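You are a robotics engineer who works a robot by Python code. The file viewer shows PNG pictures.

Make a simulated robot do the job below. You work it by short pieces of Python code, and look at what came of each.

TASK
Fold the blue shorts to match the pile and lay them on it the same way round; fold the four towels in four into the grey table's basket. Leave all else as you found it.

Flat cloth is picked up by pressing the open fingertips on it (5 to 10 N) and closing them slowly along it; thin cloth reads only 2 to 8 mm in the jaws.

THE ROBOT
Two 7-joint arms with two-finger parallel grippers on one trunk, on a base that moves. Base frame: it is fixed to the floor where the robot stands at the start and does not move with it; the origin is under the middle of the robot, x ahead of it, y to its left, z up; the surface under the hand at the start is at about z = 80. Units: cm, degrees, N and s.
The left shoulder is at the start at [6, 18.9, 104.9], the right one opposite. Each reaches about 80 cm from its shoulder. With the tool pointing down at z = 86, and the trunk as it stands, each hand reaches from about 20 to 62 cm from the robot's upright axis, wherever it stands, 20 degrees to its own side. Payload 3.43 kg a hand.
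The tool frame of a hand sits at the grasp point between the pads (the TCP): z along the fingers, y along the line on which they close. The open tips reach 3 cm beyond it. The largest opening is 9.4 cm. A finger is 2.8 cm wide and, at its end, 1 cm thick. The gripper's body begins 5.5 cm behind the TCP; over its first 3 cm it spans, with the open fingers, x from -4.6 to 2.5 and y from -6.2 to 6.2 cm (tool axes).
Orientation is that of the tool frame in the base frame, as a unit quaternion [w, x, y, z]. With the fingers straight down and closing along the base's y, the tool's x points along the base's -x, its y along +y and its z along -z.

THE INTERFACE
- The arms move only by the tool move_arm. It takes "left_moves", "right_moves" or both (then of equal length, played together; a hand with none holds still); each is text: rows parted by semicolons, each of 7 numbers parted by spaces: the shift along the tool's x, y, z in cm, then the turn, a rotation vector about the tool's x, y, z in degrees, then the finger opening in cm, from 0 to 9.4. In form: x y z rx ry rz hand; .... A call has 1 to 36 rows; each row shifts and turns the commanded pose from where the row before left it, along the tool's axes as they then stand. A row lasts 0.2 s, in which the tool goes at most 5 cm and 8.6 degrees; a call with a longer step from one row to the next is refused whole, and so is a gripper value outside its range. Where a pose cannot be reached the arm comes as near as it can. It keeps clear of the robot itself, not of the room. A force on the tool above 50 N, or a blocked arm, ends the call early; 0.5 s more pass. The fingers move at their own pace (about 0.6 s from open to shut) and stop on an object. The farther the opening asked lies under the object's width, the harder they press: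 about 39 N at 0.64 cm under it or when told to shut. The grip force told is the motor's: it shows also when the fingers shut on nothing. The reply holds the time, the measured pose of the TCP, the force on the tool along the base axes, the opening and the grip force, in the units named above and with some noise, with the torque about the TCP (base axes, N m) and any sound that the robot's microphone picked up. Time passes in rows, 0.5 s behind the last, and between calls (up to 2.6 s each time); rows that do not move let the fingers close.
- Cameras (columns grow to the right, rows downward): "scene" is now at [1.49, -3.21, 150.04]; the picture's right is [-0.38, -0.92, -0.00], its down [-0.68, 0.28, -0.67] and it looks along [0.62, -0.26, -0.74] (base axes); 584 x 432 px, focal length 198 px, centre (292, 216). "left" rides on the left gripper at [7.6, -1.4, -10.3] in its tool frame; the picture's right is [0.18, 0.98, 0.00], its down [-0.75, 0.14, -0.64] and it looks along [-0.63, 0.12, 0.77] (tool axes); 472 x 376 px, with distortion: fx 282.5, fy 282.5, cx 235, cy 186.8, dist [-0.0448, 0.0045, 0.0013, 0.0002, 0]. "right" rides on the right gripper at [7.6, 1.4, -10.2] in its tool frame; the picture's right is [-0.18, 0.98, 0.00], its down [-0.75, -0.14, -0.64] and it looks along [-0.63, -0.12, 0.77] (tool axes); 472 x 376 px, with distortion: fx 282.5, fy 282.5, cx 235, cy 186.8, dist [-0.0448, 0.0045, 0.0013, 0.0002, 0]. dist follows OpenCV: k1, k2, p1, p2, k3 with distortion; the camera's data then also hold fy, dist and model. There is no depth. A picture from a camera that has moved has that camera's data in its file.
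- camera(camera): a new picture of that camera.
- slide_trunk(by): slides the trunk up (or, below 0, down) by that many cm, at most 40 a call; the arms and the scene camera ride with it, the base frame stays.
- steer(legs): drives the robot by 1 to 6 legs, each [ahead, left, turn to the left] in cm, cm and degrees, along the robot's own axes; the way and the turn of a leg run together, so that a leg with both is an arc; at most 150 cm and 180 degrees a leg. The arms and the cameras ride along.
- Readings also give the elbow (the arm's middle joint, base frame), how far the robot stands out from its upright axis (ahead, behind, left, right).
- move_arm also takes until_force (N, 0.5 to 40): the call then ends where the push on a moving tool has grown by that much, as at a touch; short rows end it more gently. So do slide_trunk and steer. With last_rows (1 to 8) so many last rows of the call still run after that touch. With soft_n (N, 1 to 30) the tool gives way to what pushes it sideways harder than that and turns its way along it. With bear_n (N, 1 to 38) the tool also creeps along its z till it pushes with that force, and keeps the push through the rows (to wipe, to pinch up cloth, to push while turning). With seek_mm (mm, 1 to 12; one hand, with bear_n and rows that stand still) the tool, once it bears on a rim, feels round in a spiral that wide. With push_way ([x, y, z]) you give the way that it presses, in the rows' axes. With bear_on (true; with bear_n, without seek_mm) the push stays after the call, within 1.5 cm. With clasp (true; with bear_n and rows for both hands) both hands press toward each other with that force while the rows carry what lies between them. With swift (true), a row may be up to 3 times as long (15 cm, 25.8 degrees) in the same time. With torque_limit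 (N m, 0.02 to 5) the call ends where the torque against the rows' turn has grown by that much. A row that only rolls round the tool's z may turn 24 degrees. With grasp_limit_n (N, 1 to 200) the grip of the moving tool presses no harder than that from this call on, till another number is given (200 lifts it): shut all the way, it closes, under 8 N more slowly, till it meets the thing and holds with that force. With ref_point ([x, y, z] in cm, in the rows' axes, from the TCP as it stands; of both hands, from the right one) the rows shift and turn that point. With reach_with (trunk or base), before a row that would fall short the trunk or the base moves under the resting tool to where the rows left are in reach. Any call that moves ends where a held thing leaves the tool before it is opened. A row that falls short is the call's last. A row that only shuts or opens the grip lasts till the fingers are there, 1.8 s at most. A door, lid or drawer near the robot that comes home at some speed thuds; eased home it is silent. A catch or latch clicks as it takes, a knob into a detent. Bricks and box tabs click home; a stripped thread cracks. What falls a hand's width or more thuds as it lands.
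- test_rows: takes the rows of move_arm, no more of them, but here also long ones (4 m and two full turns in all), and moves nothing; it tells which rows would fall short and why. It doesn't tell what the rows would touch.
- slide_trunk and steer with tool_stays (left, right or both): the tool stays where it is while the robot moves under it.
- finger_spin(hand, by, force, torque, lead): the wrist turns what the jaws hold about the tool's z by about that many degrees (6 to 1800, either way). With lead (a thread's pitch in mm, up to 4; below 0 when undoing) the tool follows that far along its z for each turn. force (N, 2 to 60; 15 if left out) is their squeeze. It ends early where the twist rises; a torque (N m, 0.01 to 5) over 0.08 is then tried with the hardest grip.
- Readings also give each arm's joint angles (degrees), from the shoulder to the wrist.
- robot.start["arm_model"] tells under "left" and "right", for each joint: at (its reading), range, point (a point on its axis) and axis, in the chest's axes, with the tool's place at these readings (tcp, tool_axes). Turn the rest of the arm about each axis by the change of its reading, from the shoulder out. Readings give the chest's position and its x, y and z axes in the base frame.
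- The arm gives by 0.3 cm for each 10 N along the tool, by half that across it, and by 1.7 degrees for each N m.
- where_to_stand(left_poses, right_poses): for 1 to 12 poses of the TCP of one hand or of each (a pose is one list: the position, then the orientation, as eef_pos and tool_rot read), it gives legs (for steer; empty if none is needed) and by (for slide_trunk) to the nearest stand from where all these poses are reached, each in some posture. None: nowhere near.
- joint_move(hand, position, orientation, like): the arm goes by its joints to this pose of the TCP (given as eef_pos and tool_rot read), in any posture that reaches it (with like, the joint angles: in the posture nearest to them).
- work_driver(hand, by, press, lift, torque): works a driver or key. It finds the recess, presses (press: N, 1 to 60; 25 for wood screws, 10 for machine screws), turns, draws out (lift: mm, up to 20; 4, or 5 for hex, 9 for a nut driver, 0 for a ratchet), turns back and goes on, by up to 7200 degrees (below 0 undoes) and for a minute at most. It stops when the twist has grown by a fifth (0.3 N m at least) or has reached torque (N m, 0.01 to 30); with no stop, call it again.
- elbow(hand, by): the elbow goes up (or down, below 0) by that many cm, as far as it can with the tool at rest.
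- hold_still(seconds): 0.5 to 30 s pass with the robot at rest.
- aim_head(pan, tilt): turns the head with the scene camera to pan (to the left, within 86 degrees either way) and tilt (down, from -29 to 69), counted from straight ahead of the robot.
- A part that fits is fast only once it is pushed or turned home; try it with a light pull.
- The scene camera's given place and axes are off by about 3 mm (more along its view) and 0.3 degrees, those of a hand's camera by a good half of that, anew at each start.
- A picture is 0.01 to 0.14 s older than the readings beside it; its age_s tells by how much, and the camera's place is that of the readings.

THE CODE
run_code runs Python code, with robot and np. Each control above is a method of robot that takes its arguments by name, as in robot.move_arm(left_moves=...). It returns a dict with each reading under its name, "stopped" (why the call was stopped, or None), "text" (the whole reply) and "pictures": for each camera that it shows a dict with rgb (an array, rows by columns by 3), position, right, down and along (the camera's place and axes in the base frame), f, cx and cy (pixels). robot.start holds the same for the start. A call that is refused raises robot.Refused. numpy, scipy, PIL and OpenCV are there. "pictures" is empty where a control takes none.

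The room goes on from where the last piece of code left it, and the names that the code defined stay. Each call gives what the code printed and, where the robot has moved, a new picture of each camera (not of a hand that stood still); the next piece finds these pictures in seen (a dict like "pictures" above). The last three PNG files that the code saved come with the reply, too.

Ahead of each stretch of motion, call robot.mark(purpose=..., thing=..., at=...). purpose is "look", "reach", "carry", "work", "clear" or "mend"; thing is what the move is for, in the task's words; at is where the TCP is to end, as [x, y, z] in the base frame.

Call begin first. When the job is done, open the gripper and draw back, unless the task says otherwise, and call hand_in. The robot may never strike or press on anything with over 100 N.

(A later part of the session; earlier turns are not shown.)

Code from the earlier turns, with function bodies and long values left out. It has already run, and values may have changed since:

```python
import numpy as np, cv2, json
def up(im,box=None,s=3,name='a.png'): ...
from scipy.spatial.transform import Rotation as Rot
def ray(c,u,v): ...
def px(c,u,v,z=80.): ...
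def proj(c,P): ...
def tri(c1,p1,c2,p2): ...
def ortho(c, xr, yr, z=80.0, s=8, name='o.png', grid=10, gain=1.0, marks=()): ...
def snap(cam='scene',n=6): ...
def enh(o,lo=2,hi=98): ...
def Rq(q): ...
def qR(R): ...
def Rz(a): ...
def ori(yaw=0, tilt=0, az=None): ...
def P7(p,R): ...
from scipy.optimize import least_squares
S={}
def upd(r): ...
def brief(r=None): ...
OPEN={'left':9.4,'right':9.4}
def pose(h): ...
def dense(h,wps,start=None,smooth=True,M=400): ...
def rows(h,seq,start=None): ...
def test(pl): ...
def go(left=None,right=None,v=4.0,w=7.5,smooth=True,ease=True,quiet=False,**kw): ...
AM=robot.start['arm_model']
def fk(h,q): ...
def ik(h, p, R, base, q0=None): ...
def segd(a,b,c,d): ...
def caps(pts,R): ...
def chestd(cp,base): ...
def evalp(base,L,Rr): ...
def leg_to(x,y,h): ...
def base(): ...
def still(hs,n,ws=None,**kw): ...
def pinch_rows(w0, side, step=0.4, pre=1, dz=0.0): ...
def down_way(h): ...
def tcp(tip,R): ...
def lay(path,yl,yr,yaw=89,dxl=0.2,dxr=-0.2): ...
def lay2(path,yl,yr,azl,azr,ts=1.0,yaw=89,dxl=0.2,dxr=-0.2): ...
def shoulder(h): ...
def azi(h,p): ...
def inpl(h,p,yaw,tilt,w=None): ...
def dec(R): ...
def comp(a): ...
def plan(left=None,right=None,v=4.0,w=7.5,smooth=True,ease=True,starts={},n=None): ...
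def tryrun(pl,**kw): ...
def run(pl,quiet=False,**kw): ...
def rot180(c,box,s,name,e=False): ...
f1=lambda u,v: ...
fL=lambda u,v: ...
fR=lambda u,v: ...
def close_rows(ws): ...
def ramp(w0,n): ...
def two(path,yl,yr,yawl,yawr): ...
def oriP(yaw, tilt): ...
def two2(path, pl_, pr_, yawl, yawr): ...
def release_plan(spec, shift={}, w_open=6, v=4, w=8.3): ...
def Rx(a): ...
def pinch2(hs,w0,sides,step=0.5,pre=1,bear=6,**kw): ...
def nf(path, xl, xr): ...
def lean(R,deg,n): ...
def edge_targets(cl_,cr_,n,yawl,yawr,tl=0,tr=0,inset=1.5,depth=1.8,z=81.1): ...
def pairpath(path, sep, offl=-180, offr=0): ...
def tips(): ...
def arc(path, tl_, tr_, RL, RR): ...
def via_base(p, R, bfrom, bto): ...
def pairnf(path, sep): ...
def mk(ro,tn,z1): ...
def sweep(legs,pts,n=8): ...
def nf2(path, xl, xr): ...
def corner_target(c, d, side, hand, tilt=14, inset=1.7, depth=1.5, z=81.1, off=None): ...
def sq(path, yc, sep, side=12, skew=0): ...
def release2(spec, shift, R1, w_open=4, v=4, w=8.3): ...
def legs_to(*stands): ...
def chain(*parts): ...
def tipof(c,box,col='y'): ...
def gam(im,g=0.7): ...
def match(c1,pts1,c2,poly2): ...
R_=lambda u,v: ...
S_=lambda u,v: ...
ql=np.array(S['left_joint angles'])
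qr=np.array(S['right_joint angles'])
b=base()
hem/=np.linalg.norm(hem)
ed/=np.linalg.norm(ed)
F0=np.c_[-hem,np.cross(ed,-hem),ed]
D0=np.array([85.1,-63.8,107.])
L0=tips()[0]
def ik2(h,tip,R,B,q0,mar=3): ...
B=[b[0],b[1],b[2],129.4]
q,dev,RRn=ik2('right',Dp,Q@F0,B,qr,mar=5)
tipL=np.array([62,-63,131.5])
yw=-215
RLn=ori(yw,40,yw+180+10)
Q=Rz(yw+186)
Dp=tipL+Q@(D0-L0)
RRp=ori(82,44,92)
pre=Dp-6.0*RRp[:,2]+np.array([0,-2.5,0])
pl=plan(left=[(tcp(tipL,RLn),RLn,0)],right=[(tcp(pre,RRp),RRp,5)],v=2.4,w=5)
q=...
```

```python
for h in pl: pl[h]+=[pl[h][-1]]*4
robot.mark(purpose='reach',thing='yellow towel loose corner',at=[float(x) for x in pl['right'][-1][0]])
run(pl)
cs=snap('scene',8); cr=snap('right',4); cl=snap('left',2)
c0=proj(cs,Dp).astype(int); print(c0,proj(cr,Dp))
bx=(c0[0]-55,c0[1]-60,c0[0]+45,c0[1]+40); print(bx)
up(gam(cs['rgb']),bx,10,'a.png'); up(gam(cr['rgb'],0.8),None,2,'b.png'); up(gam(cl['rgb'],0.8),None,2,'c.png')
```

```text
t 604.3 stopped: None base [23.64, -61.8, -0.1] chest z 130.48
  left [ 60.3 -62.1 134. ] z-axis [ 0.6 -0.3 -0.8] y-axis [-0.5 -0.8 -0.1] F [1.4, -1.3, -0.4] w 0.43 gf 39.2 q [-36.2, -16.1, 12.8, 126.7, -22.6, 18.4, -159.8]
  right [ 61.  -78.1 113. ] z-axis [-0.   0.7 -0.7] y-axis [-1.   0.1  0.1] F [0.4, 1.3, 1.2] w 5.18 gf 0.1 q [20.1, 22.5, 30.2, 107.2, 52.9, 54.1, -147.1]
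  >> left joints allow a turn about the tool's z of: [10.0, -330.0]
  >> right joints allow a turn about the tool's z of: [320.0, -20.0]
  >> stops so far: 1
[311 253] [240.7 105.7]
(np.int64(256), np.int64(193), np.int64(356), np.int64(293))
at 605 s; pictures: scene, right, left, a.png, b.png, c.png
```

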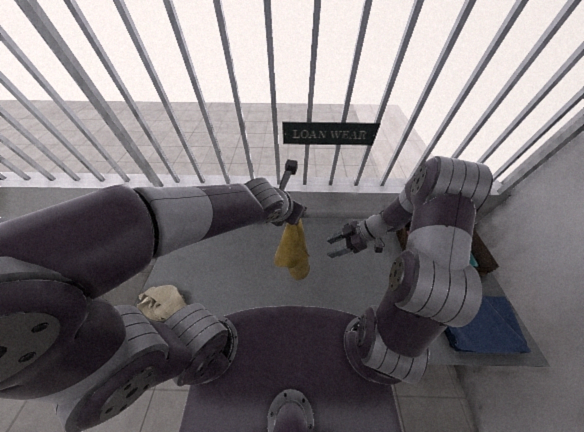

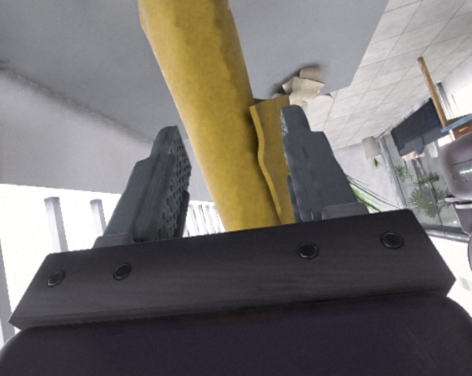

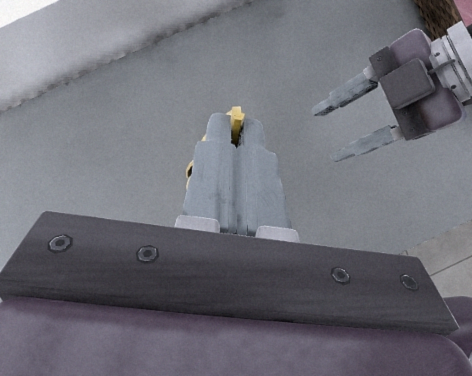

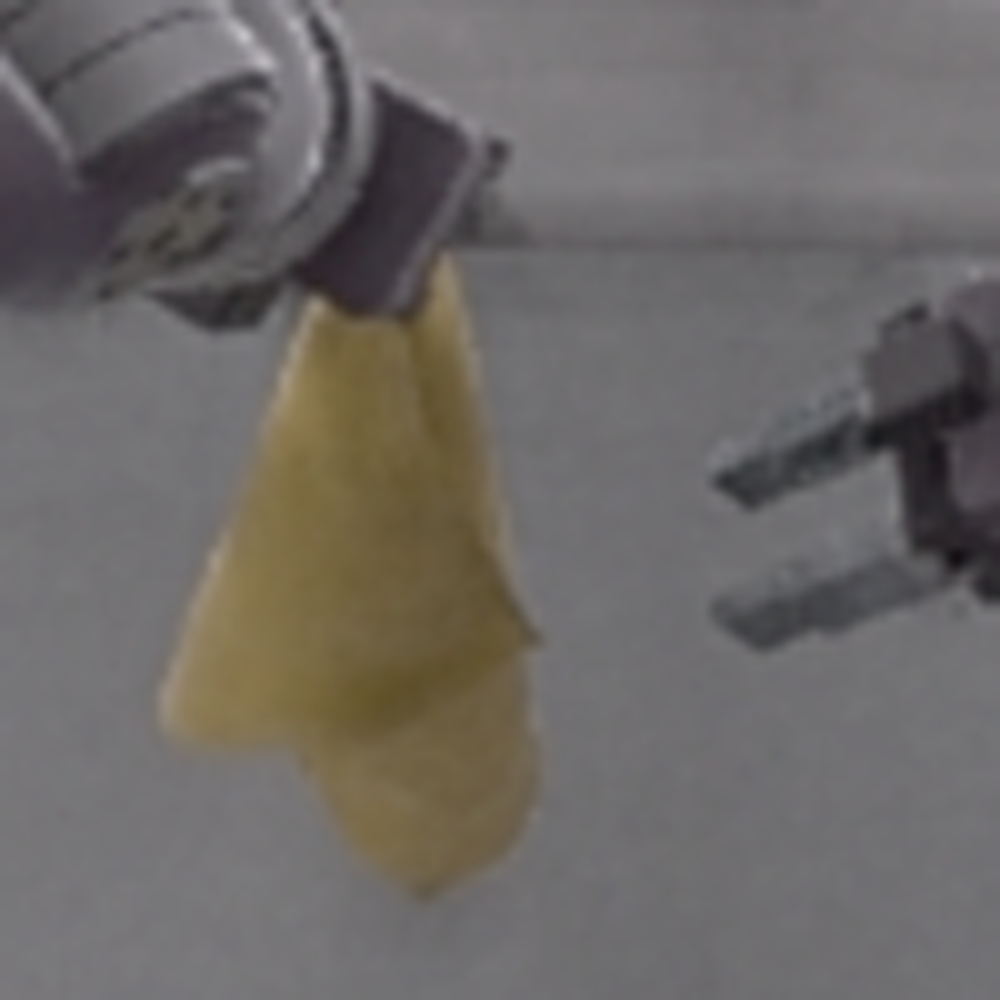

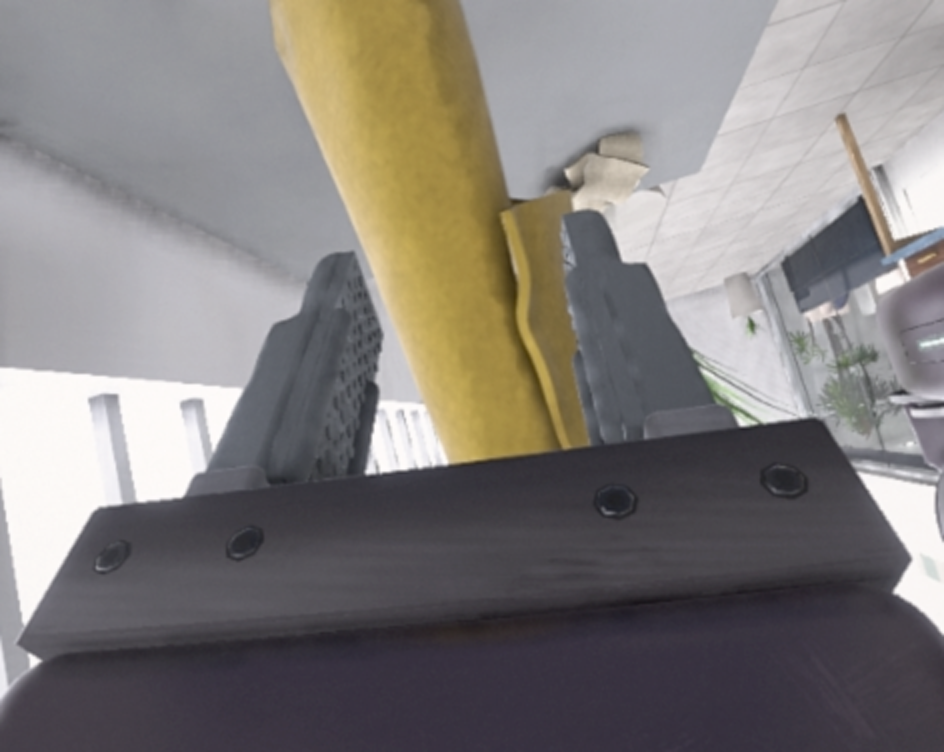

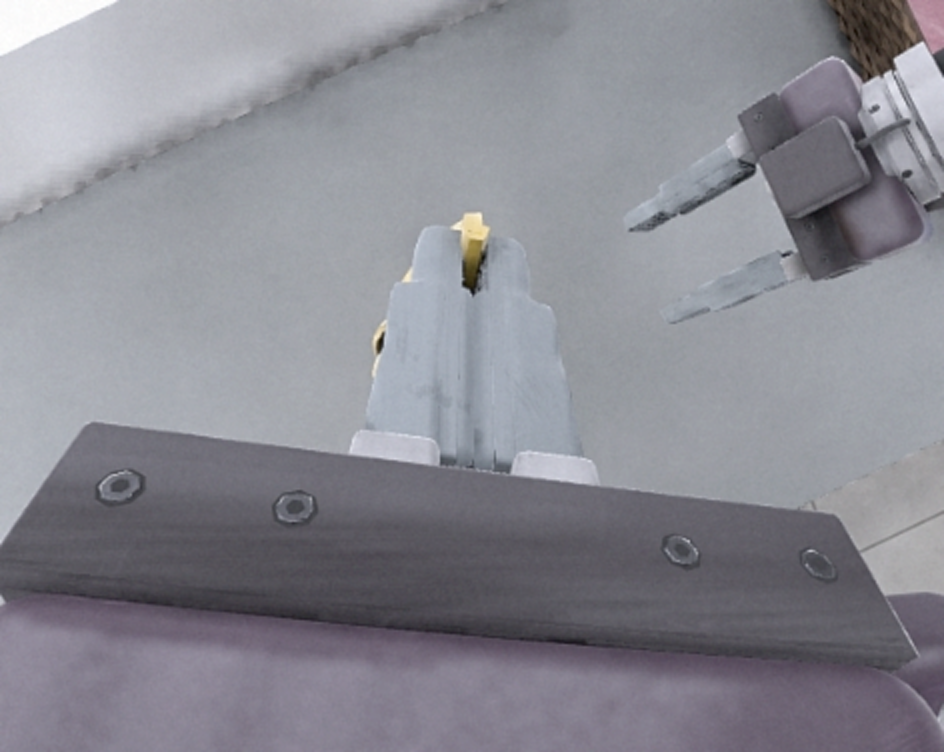

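```python
cs=snap('scene',10); cr=snap('right',4)
up(gam(cs['rgb'],0.8),(285,225,325,275),20,'a.png'); up(gam(cr['rgb'],0.8),(160,70,320,240),6,'b.png')
print(tri(cs,(309.9,257.3),cr,(252.8,105.8)))
```

```text
(array([ 59.7, -68.7, 106.4]), np.float64(0.5181185580927608))
at 606 s; pictures: a.png, b.png
```

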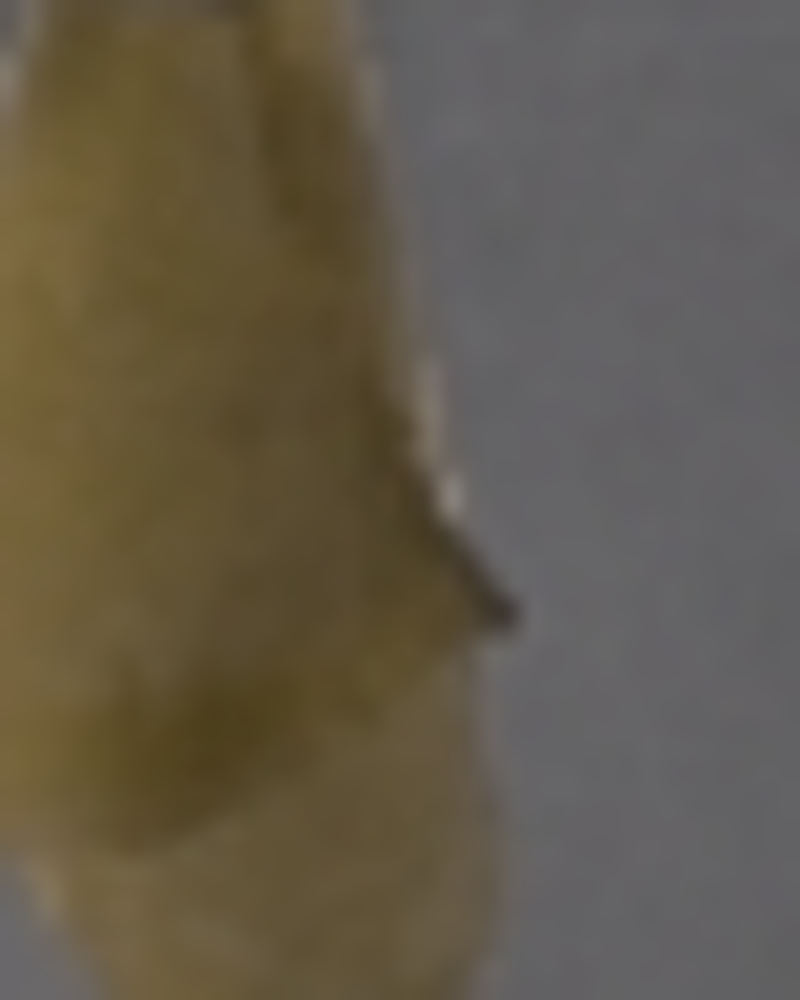

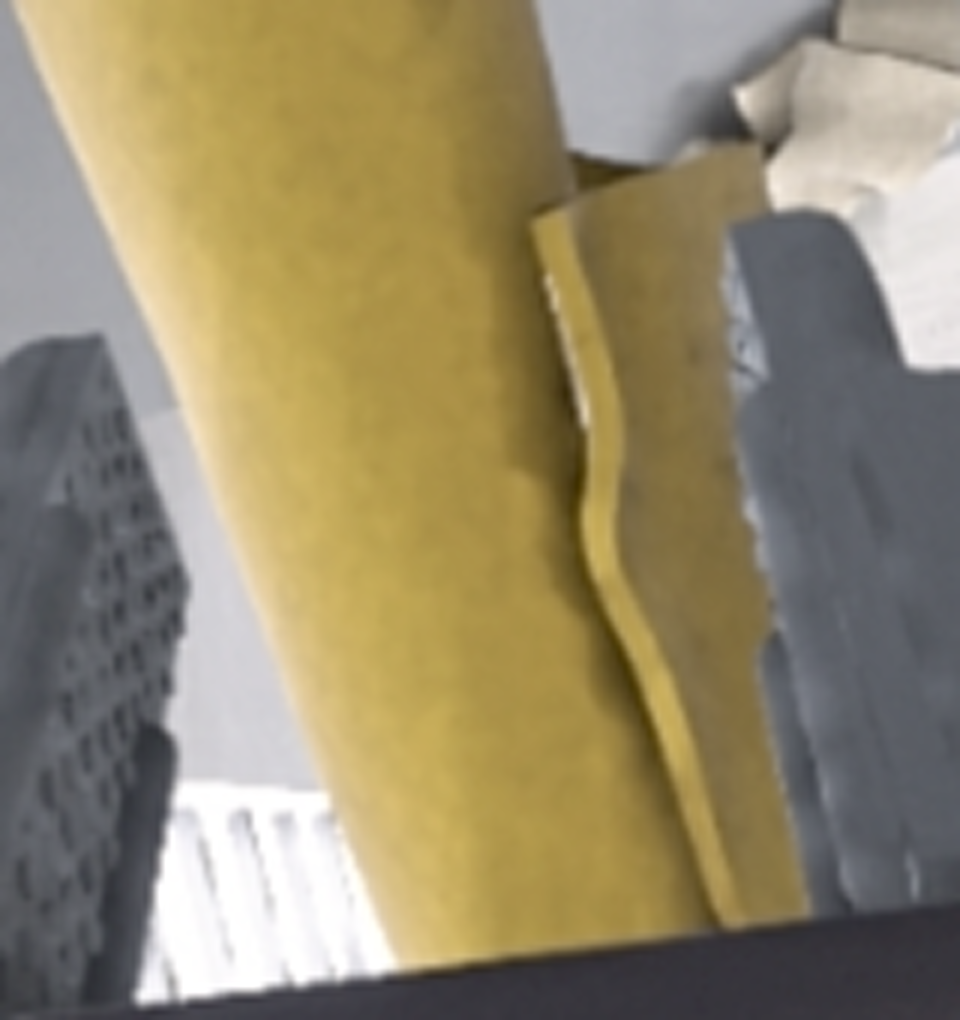

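```python
R_=lambda u,v:(160+u/6-0.42,70+v/6-0.42); S_=lambda u,v:(285+u/20-0.475,225+v/20-0.475)
D,e=tri(cs,S_(512,622),cr,R_(548,215)); print(D,e)
np.set_printoptions(precision=2)
H=match(cr,[R_(*p) for p in[(575,300),(603,420),(600,540),(660,690),(730,920)]],cs,[S_(*p) for p in[(512,622),(440,510),(385,390),(320,290),(270,200),(250,20)]])
E=match(cr,[R_(*p) for p in[(600,190),(650,172),(700,157)]],cs,[S_(*p) for p in[(512,622),(440,675),(350,740),(240,810),(130,860)]])
for uv in ((478,700),(450,500),(410,300),(500,850)):
    d=ray(cs,*S_(*uv)); t=(62.8-cs['position'][0])/d[0]; print('bulge',cs['position']+t*d)
for uv in ((120,215),(570,160)):
    d=ray(cr,*R_(*uv)); t=(-65.3-cr['position'][1])/d[1]; print('bulge side',cr['position']+t*d)
p,R=pose('right'); print(R.T@(D-p),[R.T@(h-p) for h in H])
```

```text
[ 60.  -68.8 106.5] 0.0018215785682730297
[255.4 119.6] [ 60.02 -68.44 107.56] 0.01 0.23
[260.1 139.6] [ 60.12 -67.83 109.09] 0.01 0.62
[259.6 159.6] [ 60.65 -67.09 110.53] 0.01 1.17
[269.6 184.6] [ 60.42 -66.56 112.74] 0.0 1.57
[281.2 222.9] [ 60.39 -65.49 116.12] 0.0 2.44
[259.6 101.2] [ 59.33 -67.57 105.83] 0.0 0.92
[267.9  98.2] [ 58.61 -66.31 105.28] 0.01 1.67
[276.2  95.7] [ 57.82 -64.81 104.68] 0.0 2.45
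bulge [ 62.8  -68.93  97.32]
bulge [ 62.8  -67.81 106.16]
bulge [ 62.8  -66.64 113.64]
bulge [ 62.8  -69.93  89.57]
bulge side [ 67.06 -65.3  102.63]
bulge side [ 59.74 -65.3  104.26]
[-1.95  1.   11.18] [array([-2.98,  1.19, 10.66]), array([-4.49,  1.33,  9.98]), array([-6.08,  1.04,  9.45]), array([-7.93,  1.57,  8.24]), array([-11.01,   2.11,   6.55])]
at 606 s; pictures: none, as the robot has not moved
```

```python
RC=ori(88,46,100); print(RC)
wp=np.array([59.85,-70.0,108.4]); fin=np.array([59.35,-66.6,107.2])
print(test(plan(right=[(tcp(wp,RC),RC,2.8),(tcp(fin,RC),RC,2.8)],v=2)))
pl=plan(right=[(tcp(wp,RC),RC,2.8)],v=2.2,w=5)
robot.mark(purpose='reach',thing='yellow towel loose corner',at=[float(x) for x in tcp(fin,RC)])
tryrun(pl)
cs=snap('scene',8); cr=snap('right',4)
up(gam(cs['rgb'],0.8),(285,225,335,275),20,'a.png'); up(gam(cr['rgb'],0.8),(160,40,320,240),5,'b.png')
print(tips())
```

```text
[[-0.09 -0.99 -0.12]
 [-0.71 -0.03  0.71]
 [-0.7   0.15 -0.69]]
every row is in reach
t 606.8 stopped: None base [23.64, -61.8, -0.1] chest z 130.49
  left [ 60.31 -62.06 133.97] z-axis [ 0.58 -0.28 -0.77] y-axis [-0.54 -0.84 -0.11] F [1.4, -1.4, -0.6] w 0.43 gf 38.9 q [-36.2, -16.1, 12.8, 126.7, -22.6, 18.4, -159.8]
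  right [ 60.27 -72.13 110.45] z-axis [-0.13  0.71 -0.7 ] y-axis [-0.99 -0.03  0.16] F [0.1, 1.4, 1.0] w 2.79 gf 0.0 q [9.9, 26.8, 32.6, 104.3, 56.9, 53.4, -148.6]
  >> right joints allow a turn about the tool's z of: [320.0, -20.0]
  >> stops so far: 1
[array([ 62.05, -62.89, 131.67]), array([ 59.87, -70.01, 108.36])]
at 607 s; pictures: scene, right, a.png, b.png
```

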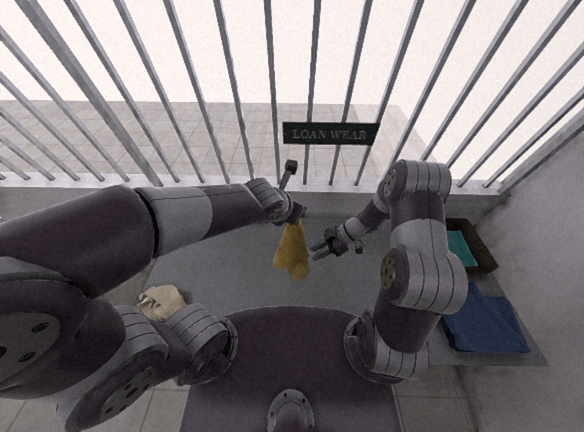

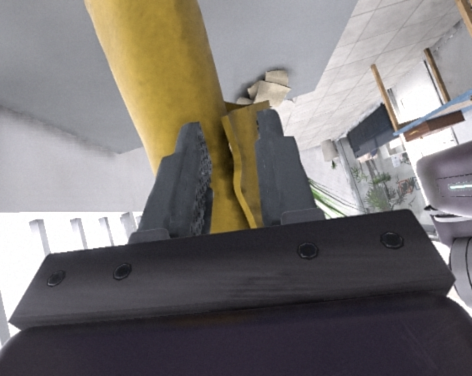

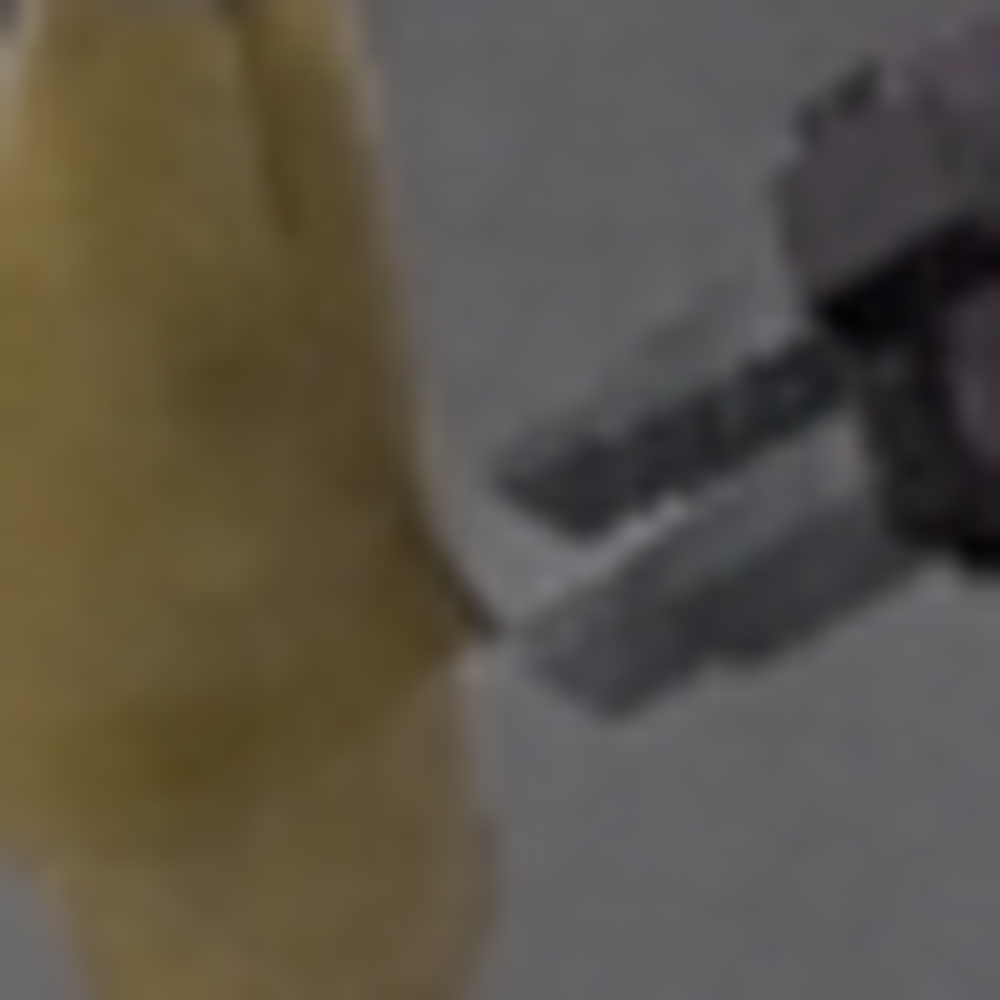

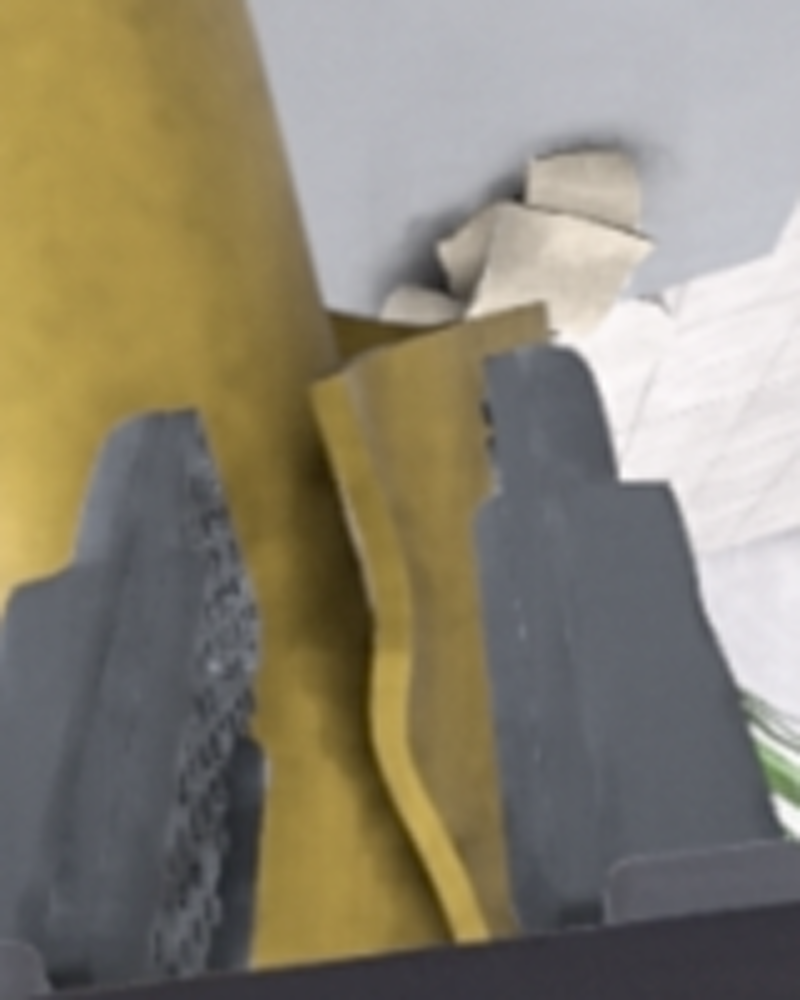

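```python
R_=lambda u,v:(160+u/5-0.4,40+v/5-0.4)
D2,e=tri(cs,S_(497,632),cr,R_(328,380)); print(D2,e)
p,R=pose('right'); print('in tool',R.T@(D2-p))
fin=D2+np.array([-0.75,2.15,0.75]); print(fin, 'corner in final tool frame',RC.T@(D2-tcp(fin,RC)))
```

```text
[ 59.88 -68.52 106.47] 0.10136632779728946
in tool [ 0.28 -0.36  5.37]
[ 59.13 -66.37 107.22] corner in final tool frame [ 1.98 -0.79  1.9 ]
at 607 s; pictures: none, as the robot has not moved
```

```python
fin=D2+np.array([-0.65,2.1,0.7]); mid=np.array([59.55,-68.3,107.8])
pl=plan(right=[(tcp(mid,RC),RC,2.8),(tcp(fin,RC),RC,2.8)],v=1.2,w=5)
tryrun(pl)
cs=snap('scene',6); cr=snap('right',4)
up(gam(cs['rgb'],0.8),(280,225,330,275),20,'a.png'); up(gam(cr['rgb'],0.8),(160,40,320,240),5,'b.png')
print(tips())
```

```text
t 609.7 stopped: None base [23.64, -61.8, -0.1] chest z 130.49
  left [ 60.3  -62.05 133.97] z-axis [ 0.58 -0.28 -0.77] y-axis [-0.54 -0.84 -0.11] F [1.2, -1.3, -0.6] w 0.43 gf 38.7 q [-36.2, -16.0, 12.8, 126.7, -22.5, 18.4, -159.8]
  right [ 59.59 -68.56 109.28] z-axis [-0.12  0.71 -0.69] y-axis [-0.99 -0.02  0.15] F [0.0, 1.5, 1.3] w 2.79 gf 0.1 q [3.9, 26.1, 35.9, 104.9, 65.1, 50.3, -151.7]
  >> right joints allow a turn about the tool's z of: [330.0, -20.0]
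  >> stops so far: 1
[array([ 62.04, -62.88, 131.67]), array([ 59.23, -66.43, 107.2 ])]
at 610 s; pictures: scene, right, a.png, b.png
```

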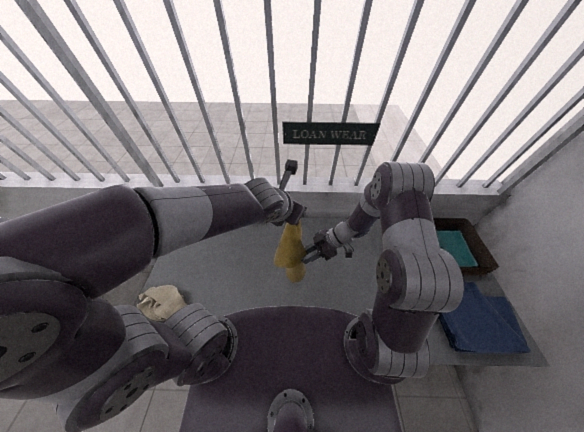

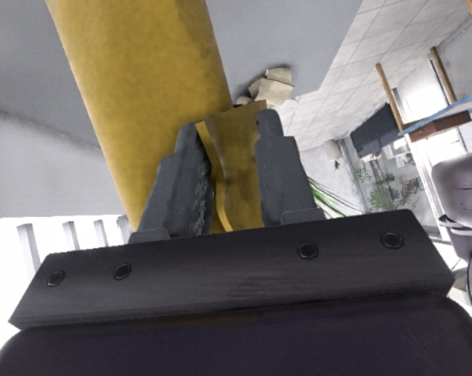

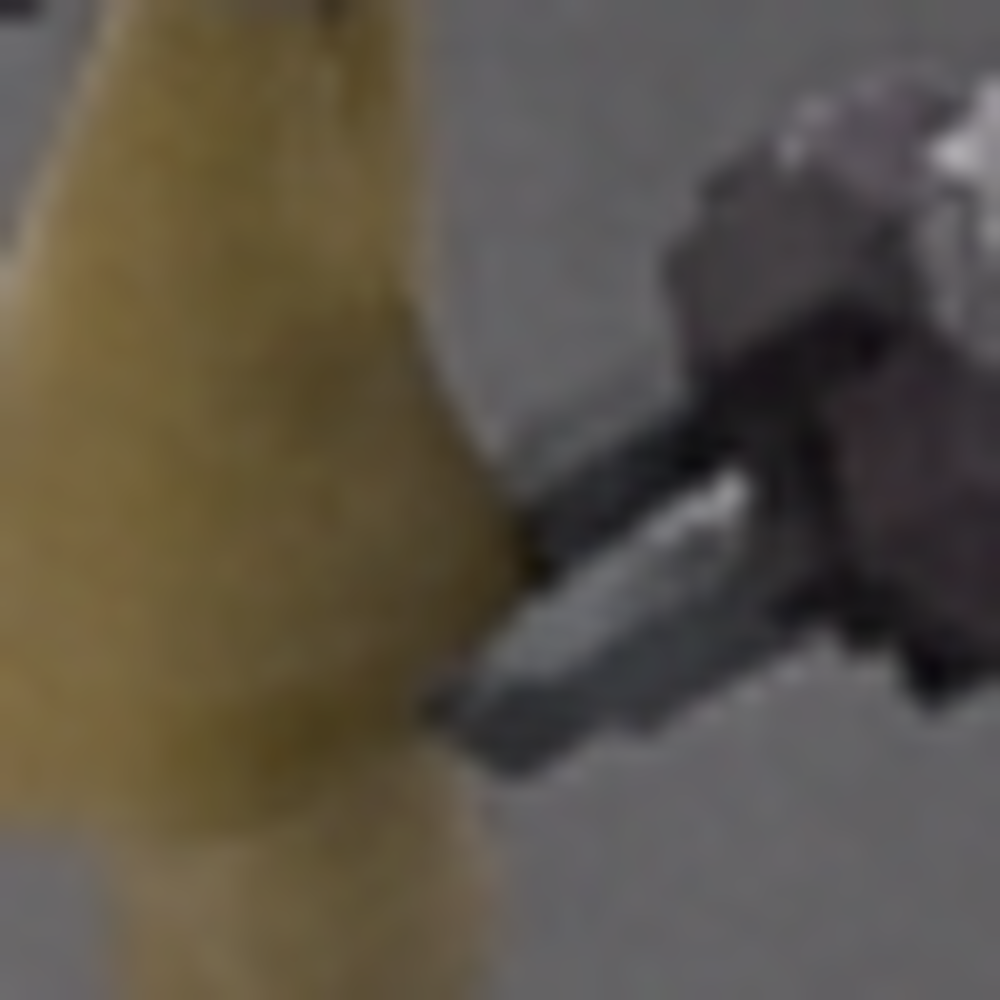

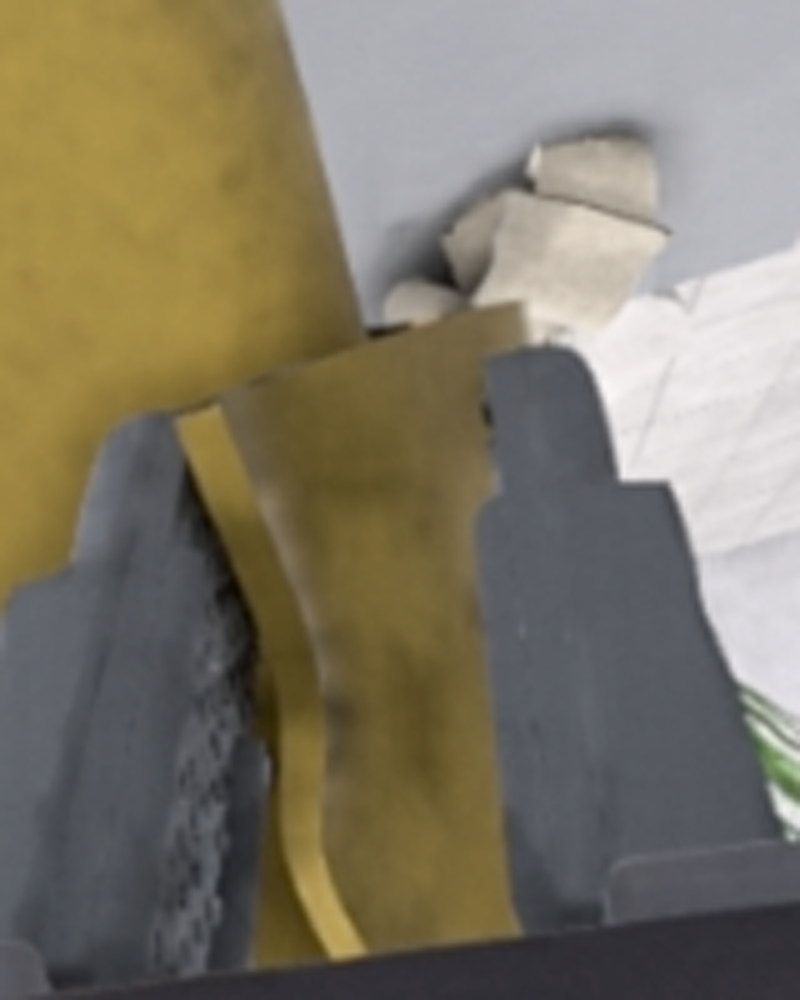

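```python
robot.mark(purpose='work',thing='yellow towel loose corner (grip)',at=[float(x) for x in pose('right')[0]])
upd(robot.move_arm(right_moves='0 0 0.3 0 0 0 2.0; 0 0 0.25 0 0 0 1.3; 0 0 0 0 0 0 0; 0 0 0 0 0 0 0')); OPEN['right']=0; brief()
cs=snap('scene',6); cr=snap('right',4)
up(gam(cs['rgb'],0.8),(270,215,340,285),14,'a.png'); up(gam(cr['rgb'],0.8),(160,40,320,240),5,'b.png')
```

```text
t 616.1 stopped: None base [23.64, -61.8, -0.1] chest z 130.48
  left [ 60.29 -62.05 133.98] z-axis [ 0.58 -0.28 -0.77] y-axis [-0.54 -0.84 -0.11] F [1.4, -1.3, -0.6] w 0.43 gf 39.2 q [-36.2, -16.1, 12.8, 126.7, -22.6, 18.4, -159.8]
  right [ 59.54 -68.15 108.92] z-axis [-0.12  0.71 -0.69] y-axis [-0.99 -0.02  0.15] F [0.1, 1.4, 1.1] w 0.68 gf 11.6 q [3.3, 26.6, 36.3, 104.6, 66.0, 50.1, -152.1]
  >> right joints allow a turn about the tool's z of: [330.0, -20.0]
  >> stops so far: 1
at 616 s; pictures: scene, right, a.png, b.png
```

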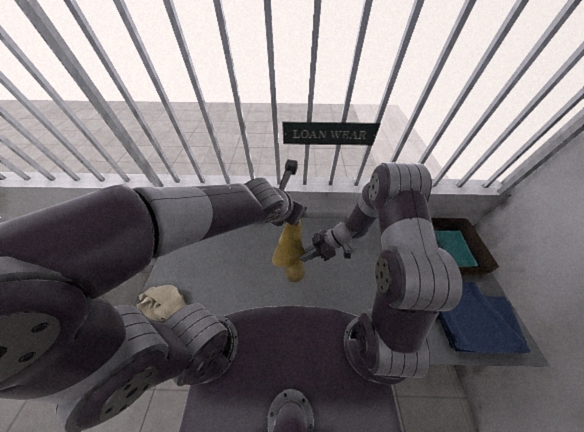

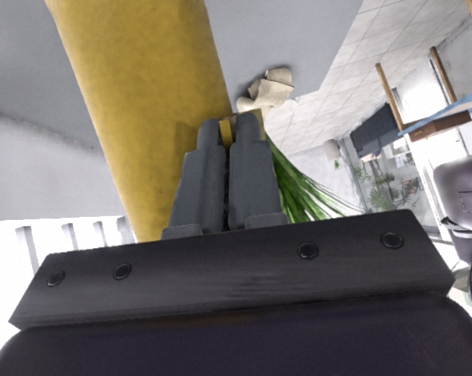

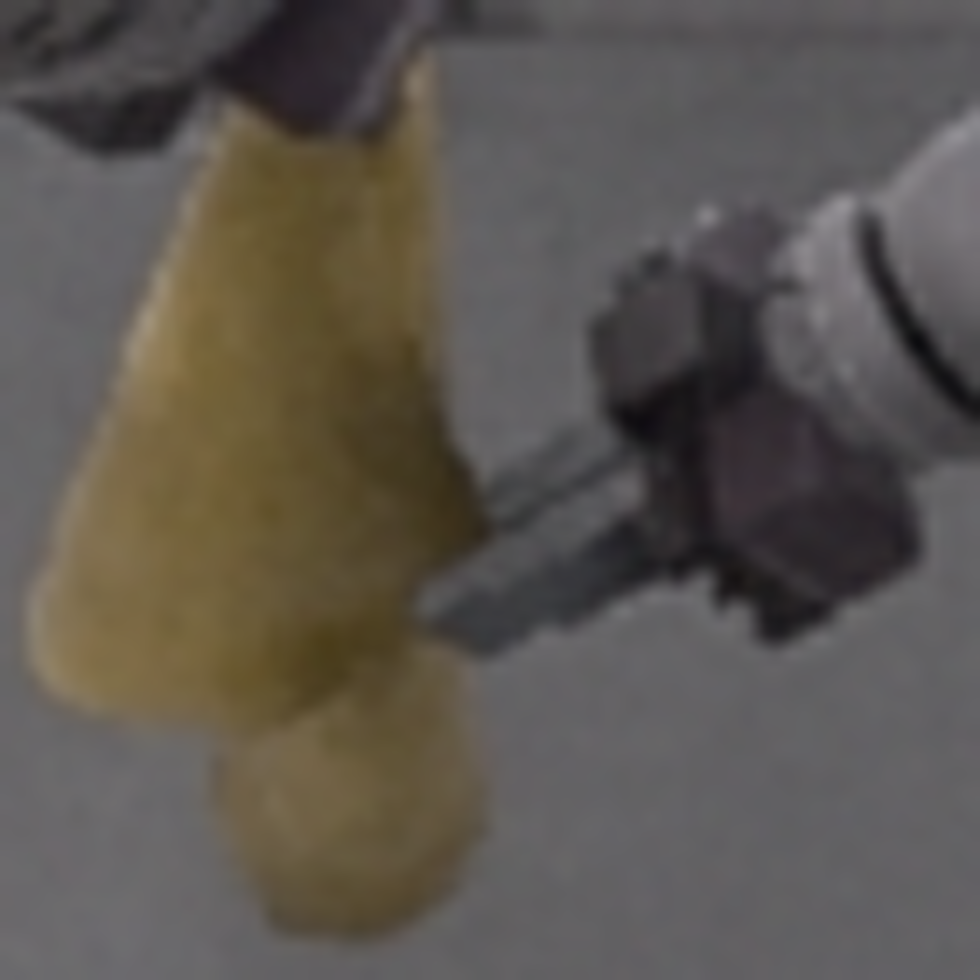

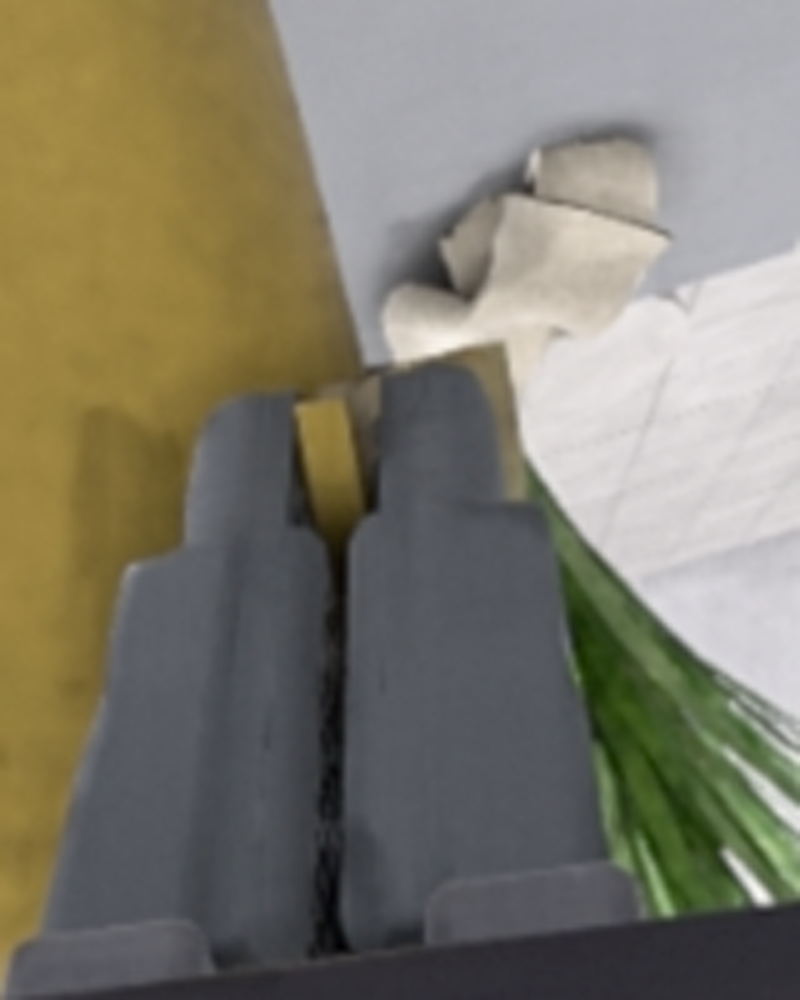

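```python
upd(robot.camera(camera='right')); print(S['right_grip_width'],S['right_finger_force'])
def sq2(path,yc,sep,sl=12,sr=-3):
    return sq(path,yc,sep,sl)[0], sq(path,yc,sep,sr)[1]
tl0,tr0=tips(); m0=(tl0+tr0)/2; aL0=dec(pose('left')[1]); aR0=dec(pose('right')[1]); 
if aL0[0]>0: aL0[0]-=360
Le,Re=sq2([(84.5,133,30)],-62,25.4); aL1=dec(Le[0][1]); aR1=dec(Re[0][1]); print(aL0,aL1,aR0,aR1)
Lw=[];Rw=[]
for f,ang in ((0.25,25),(0.5,50),(0.75,73),(1,90)):
    m=m0+f*(np.array([84.5,-62,133])-m0); a=np.radians(ang); d=np.array([0.11*(1-f),np.sin(a),np.cos(a)]); d*= (24.6 if f<1 else 25.4)/2/np.linalg.norm(d)
    A=comp(aL0+f*(aL1-aL0)); Bq=comp(aR0+min(1,f*1.1)*(aR1-aR0))
    Lw.append((tcp(m+d,A),A,0)); Rw.append((tcp(m-d,Bq),Bq,0))
pl=plan(left=Lw,right=Rw,v=3.2,w=7)
print(len(pl['left']),test(pl))
for h in pl:
    q=np.array(S[h+'_joint angles'])
    for p,R,w in pl[h][2::3]+pl[h][-1:]:
        q,e,_=ik(h,p,R,base(),q); print(h,np.round(q),round(e,2))
print([round(np.linalg.norm(a[0]+3*a[1][:,2]-c[0]-3*c[1][:,2]),1) for a,c in zip(pl['left'],pl['right'])])
```

```text
0.68 11.6
[-215.06   36.05  -17.15] [-93.23  29.54 -12.56] [87.8  -7.79 45.45] [89.2  29.97 -3.14]
19 every row is in reach
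left [ -28.  -13.   11.  122.   -5.   21. -167.] 0.0
left [ -18.   -8.   10.  116.    9.   25. -166.] 0.0
left [ -11.   -2.    9.  110.   16.   30. -159.] 0.0
left [  -6.    5.    7.  102.   19.   33. -144.] 0.0
left [  -3.   13.    5.   94.   18.   37. -125.] 0.0
left [  -2.   22.    2.   85.   17.   42. -104.] 0.0
left [  -2.   23.    2.   83.   16.   43. -100.] 0.0
right [   2.   22.   32.  105.   62.   44. -145.] 0.0
right [   1.   18.   26.  106.   52.   38. -133.] 0.0
right [  -1.   15.   19.  104.   37.   35. -118.] 0.0
right [ -4.  15.  14. 100.  18.  33. -98.] 0.0
right [ -7.  17.   9.  92.   0.  37. -82.] 0.0
right [ -9.  22.   5.  81. -10.  43. -74.] 0.0
right [-10.  23.   4.  79. -11.  45. -74.] 0.0
[np.float64(25.2), np.float64(25.2), np.float64(25.1), np.float64(24.9), np.float64(24.6), np.float64(24.4), np.float64(24.3), np.float64(24.5), np.float64(24.6), np.float64(24.6), np.float64(24.5), np.float64(24.5), np.float64(24.5), np.float64(24.6), np.float64(24.7), np.float64(24.9), np.float64(25.1), np.float64(25.3), np.float64(25.4)]
at 616 s; pictures: scene
```

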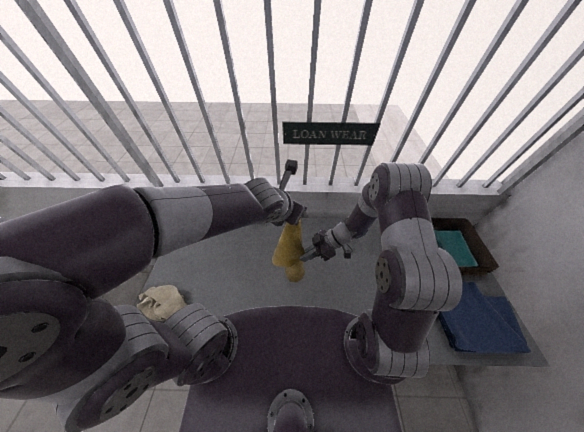

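```python
for h in pl: pl[h]=[(*pose(h),0)]+pl[h]
robot.mark(purpose='work',thing='yellow towel (spread by its hem)',at=[float(x) for x in pl['right'][-1][0]])
run(pl)
cs=snap('scene',4); cr=snap('right',2); cl=snap('left',2)
up(gam(cs['rgb'],0.8),(220,130,370,260),6,'a.png'); up(gam(cr['rgb'],0.8),None,2,'b.png'); up(gam(cl['rgb'],0.8),None,2,'c.png')
```

```text
t 621.4 stopped: None base [23.64, -61.8, -0.1] chest z 130.77
  left [ 82.9  -48.79 135.62] z-axis [ 0.49 -0.21 -0.85] y-axis [0.86 0.   0.5 ] F [1.0, -0.9, -0.3] w 0.43 gf 38.6 q [-1.9, 22.4, 2.3, 84.0, 16.5, 41.9, -100.6]
  right [ 82.89 -74.48 135.67] z-axis [ 0.5  -0.06 -0.86] y-axis [-0.87 -0.   -0.5 ] F [0.8, 1.5, -0.6] w 0.68 gf 12.5 q [-10.1, 22.7, 3.4, 81.1, -11.7, 44.0, -73.1]
  >> left joints allow a turn about the tool's z of: [70.0, -270.0]
  >> right joints allow a turn about the tool's z of: [240.0, -100.0]
  >> stops so far: 1
at 622 s; pictures: scene, right, left, a.png, b.png, c.png
```

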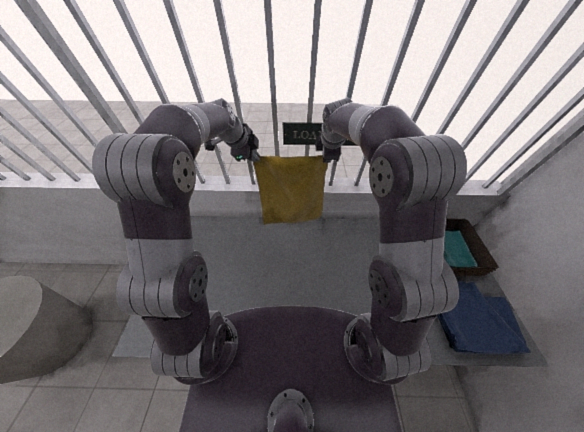

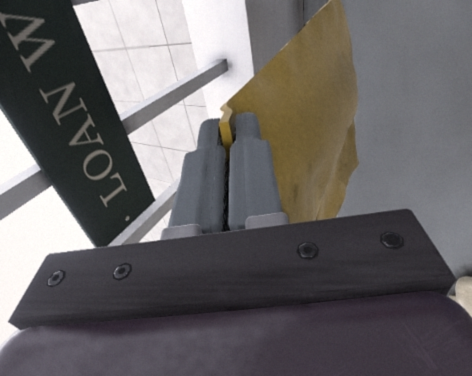

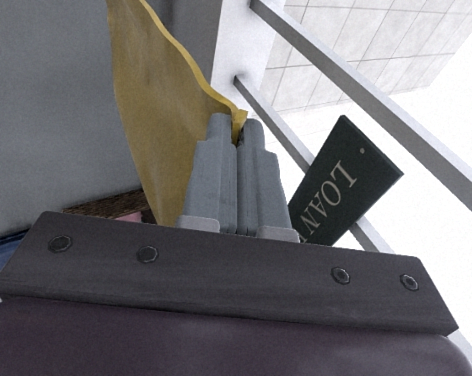

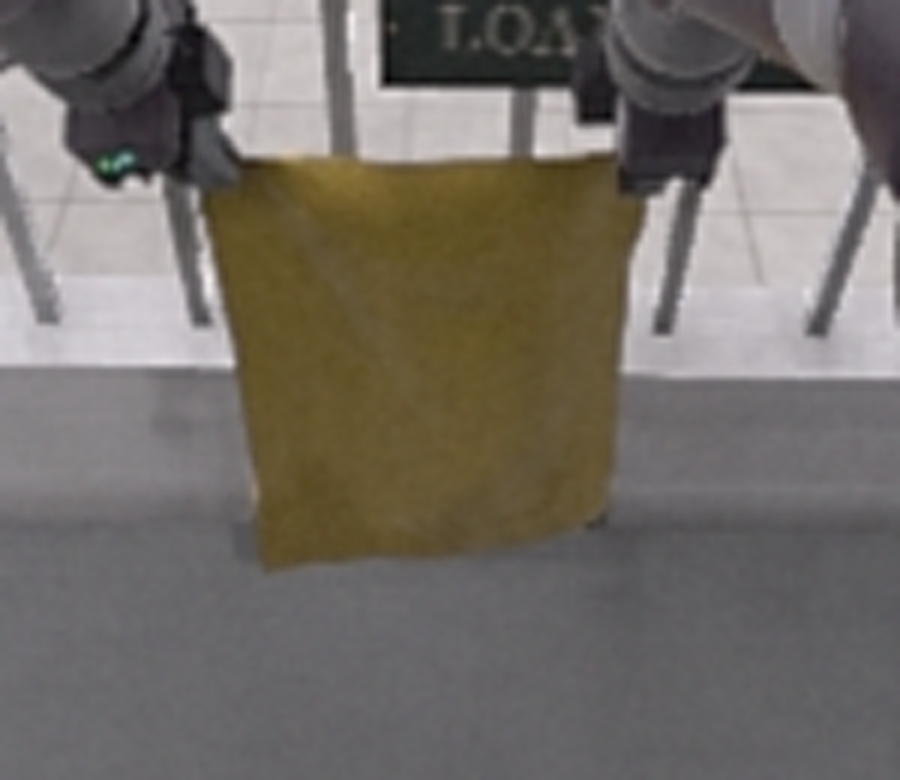

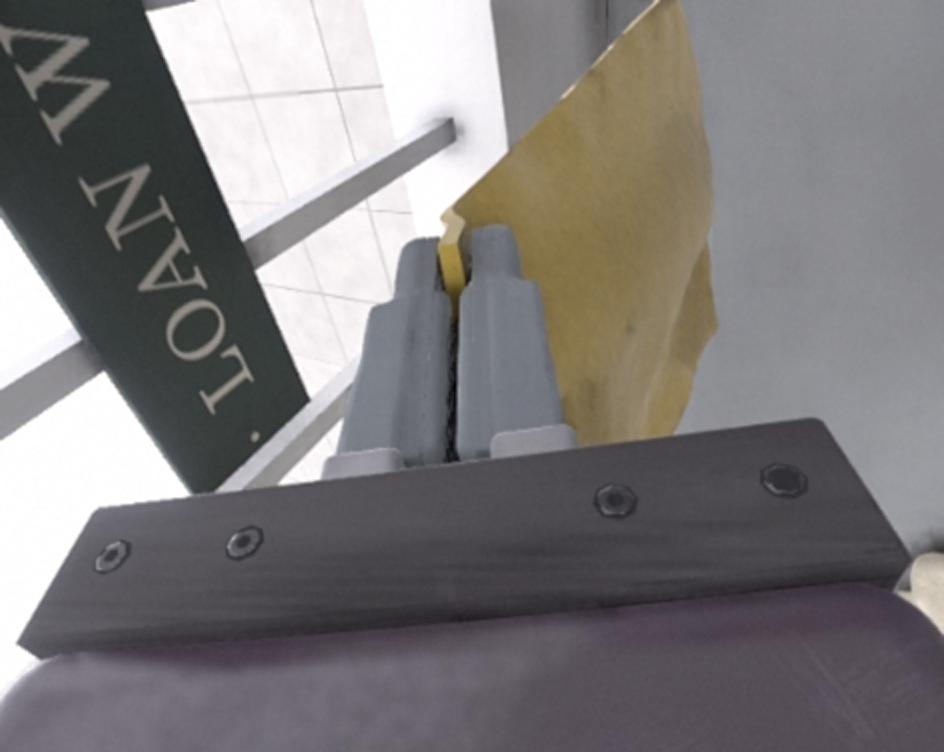

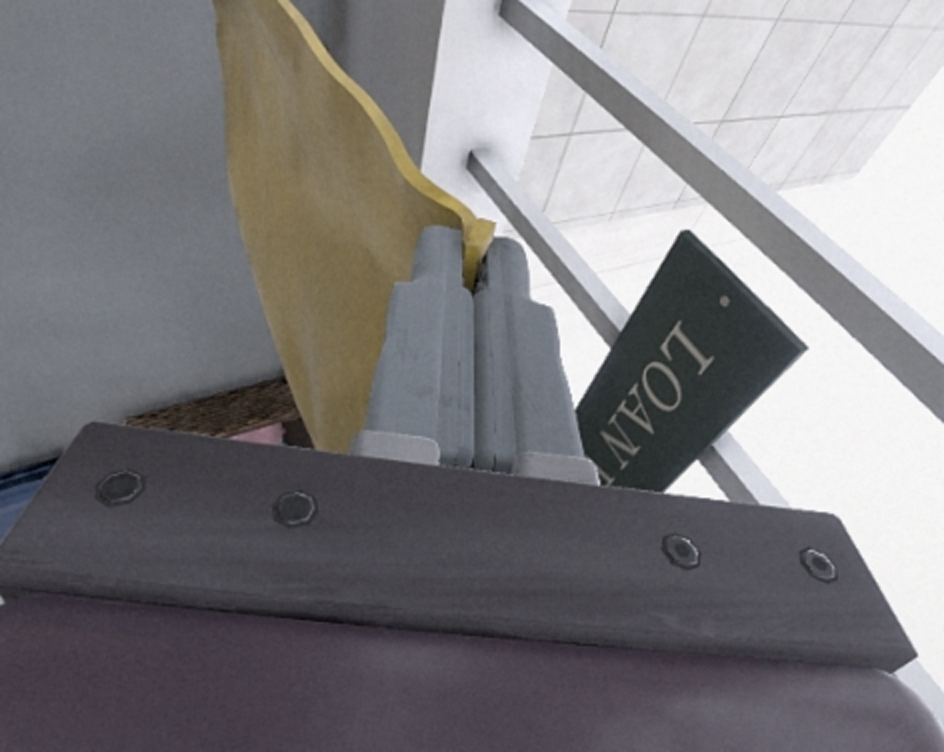

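```python
cs=snap('scene',8); cr=snap('right',3); cl=snap('left',3)
up(gam(cs['rgb'],0.8),(245,145,335,235),11,'a.png'); up(gam(cr['rgb'],0.8),(200,0,400,230),4,'b.png'); up(gam(cl['rgb'],0.8),(70,0,270,230),4,'c.png')
print(tips(),S['right_grip_width'],S['right_finger_force'])
```

```text
[array([ 84.37, -49.42, 133.08]), array([ 84.39, -74.65, 133.08])] 0.68 12.5
at 625 s; pictures: a.png, b.png, c.png
```

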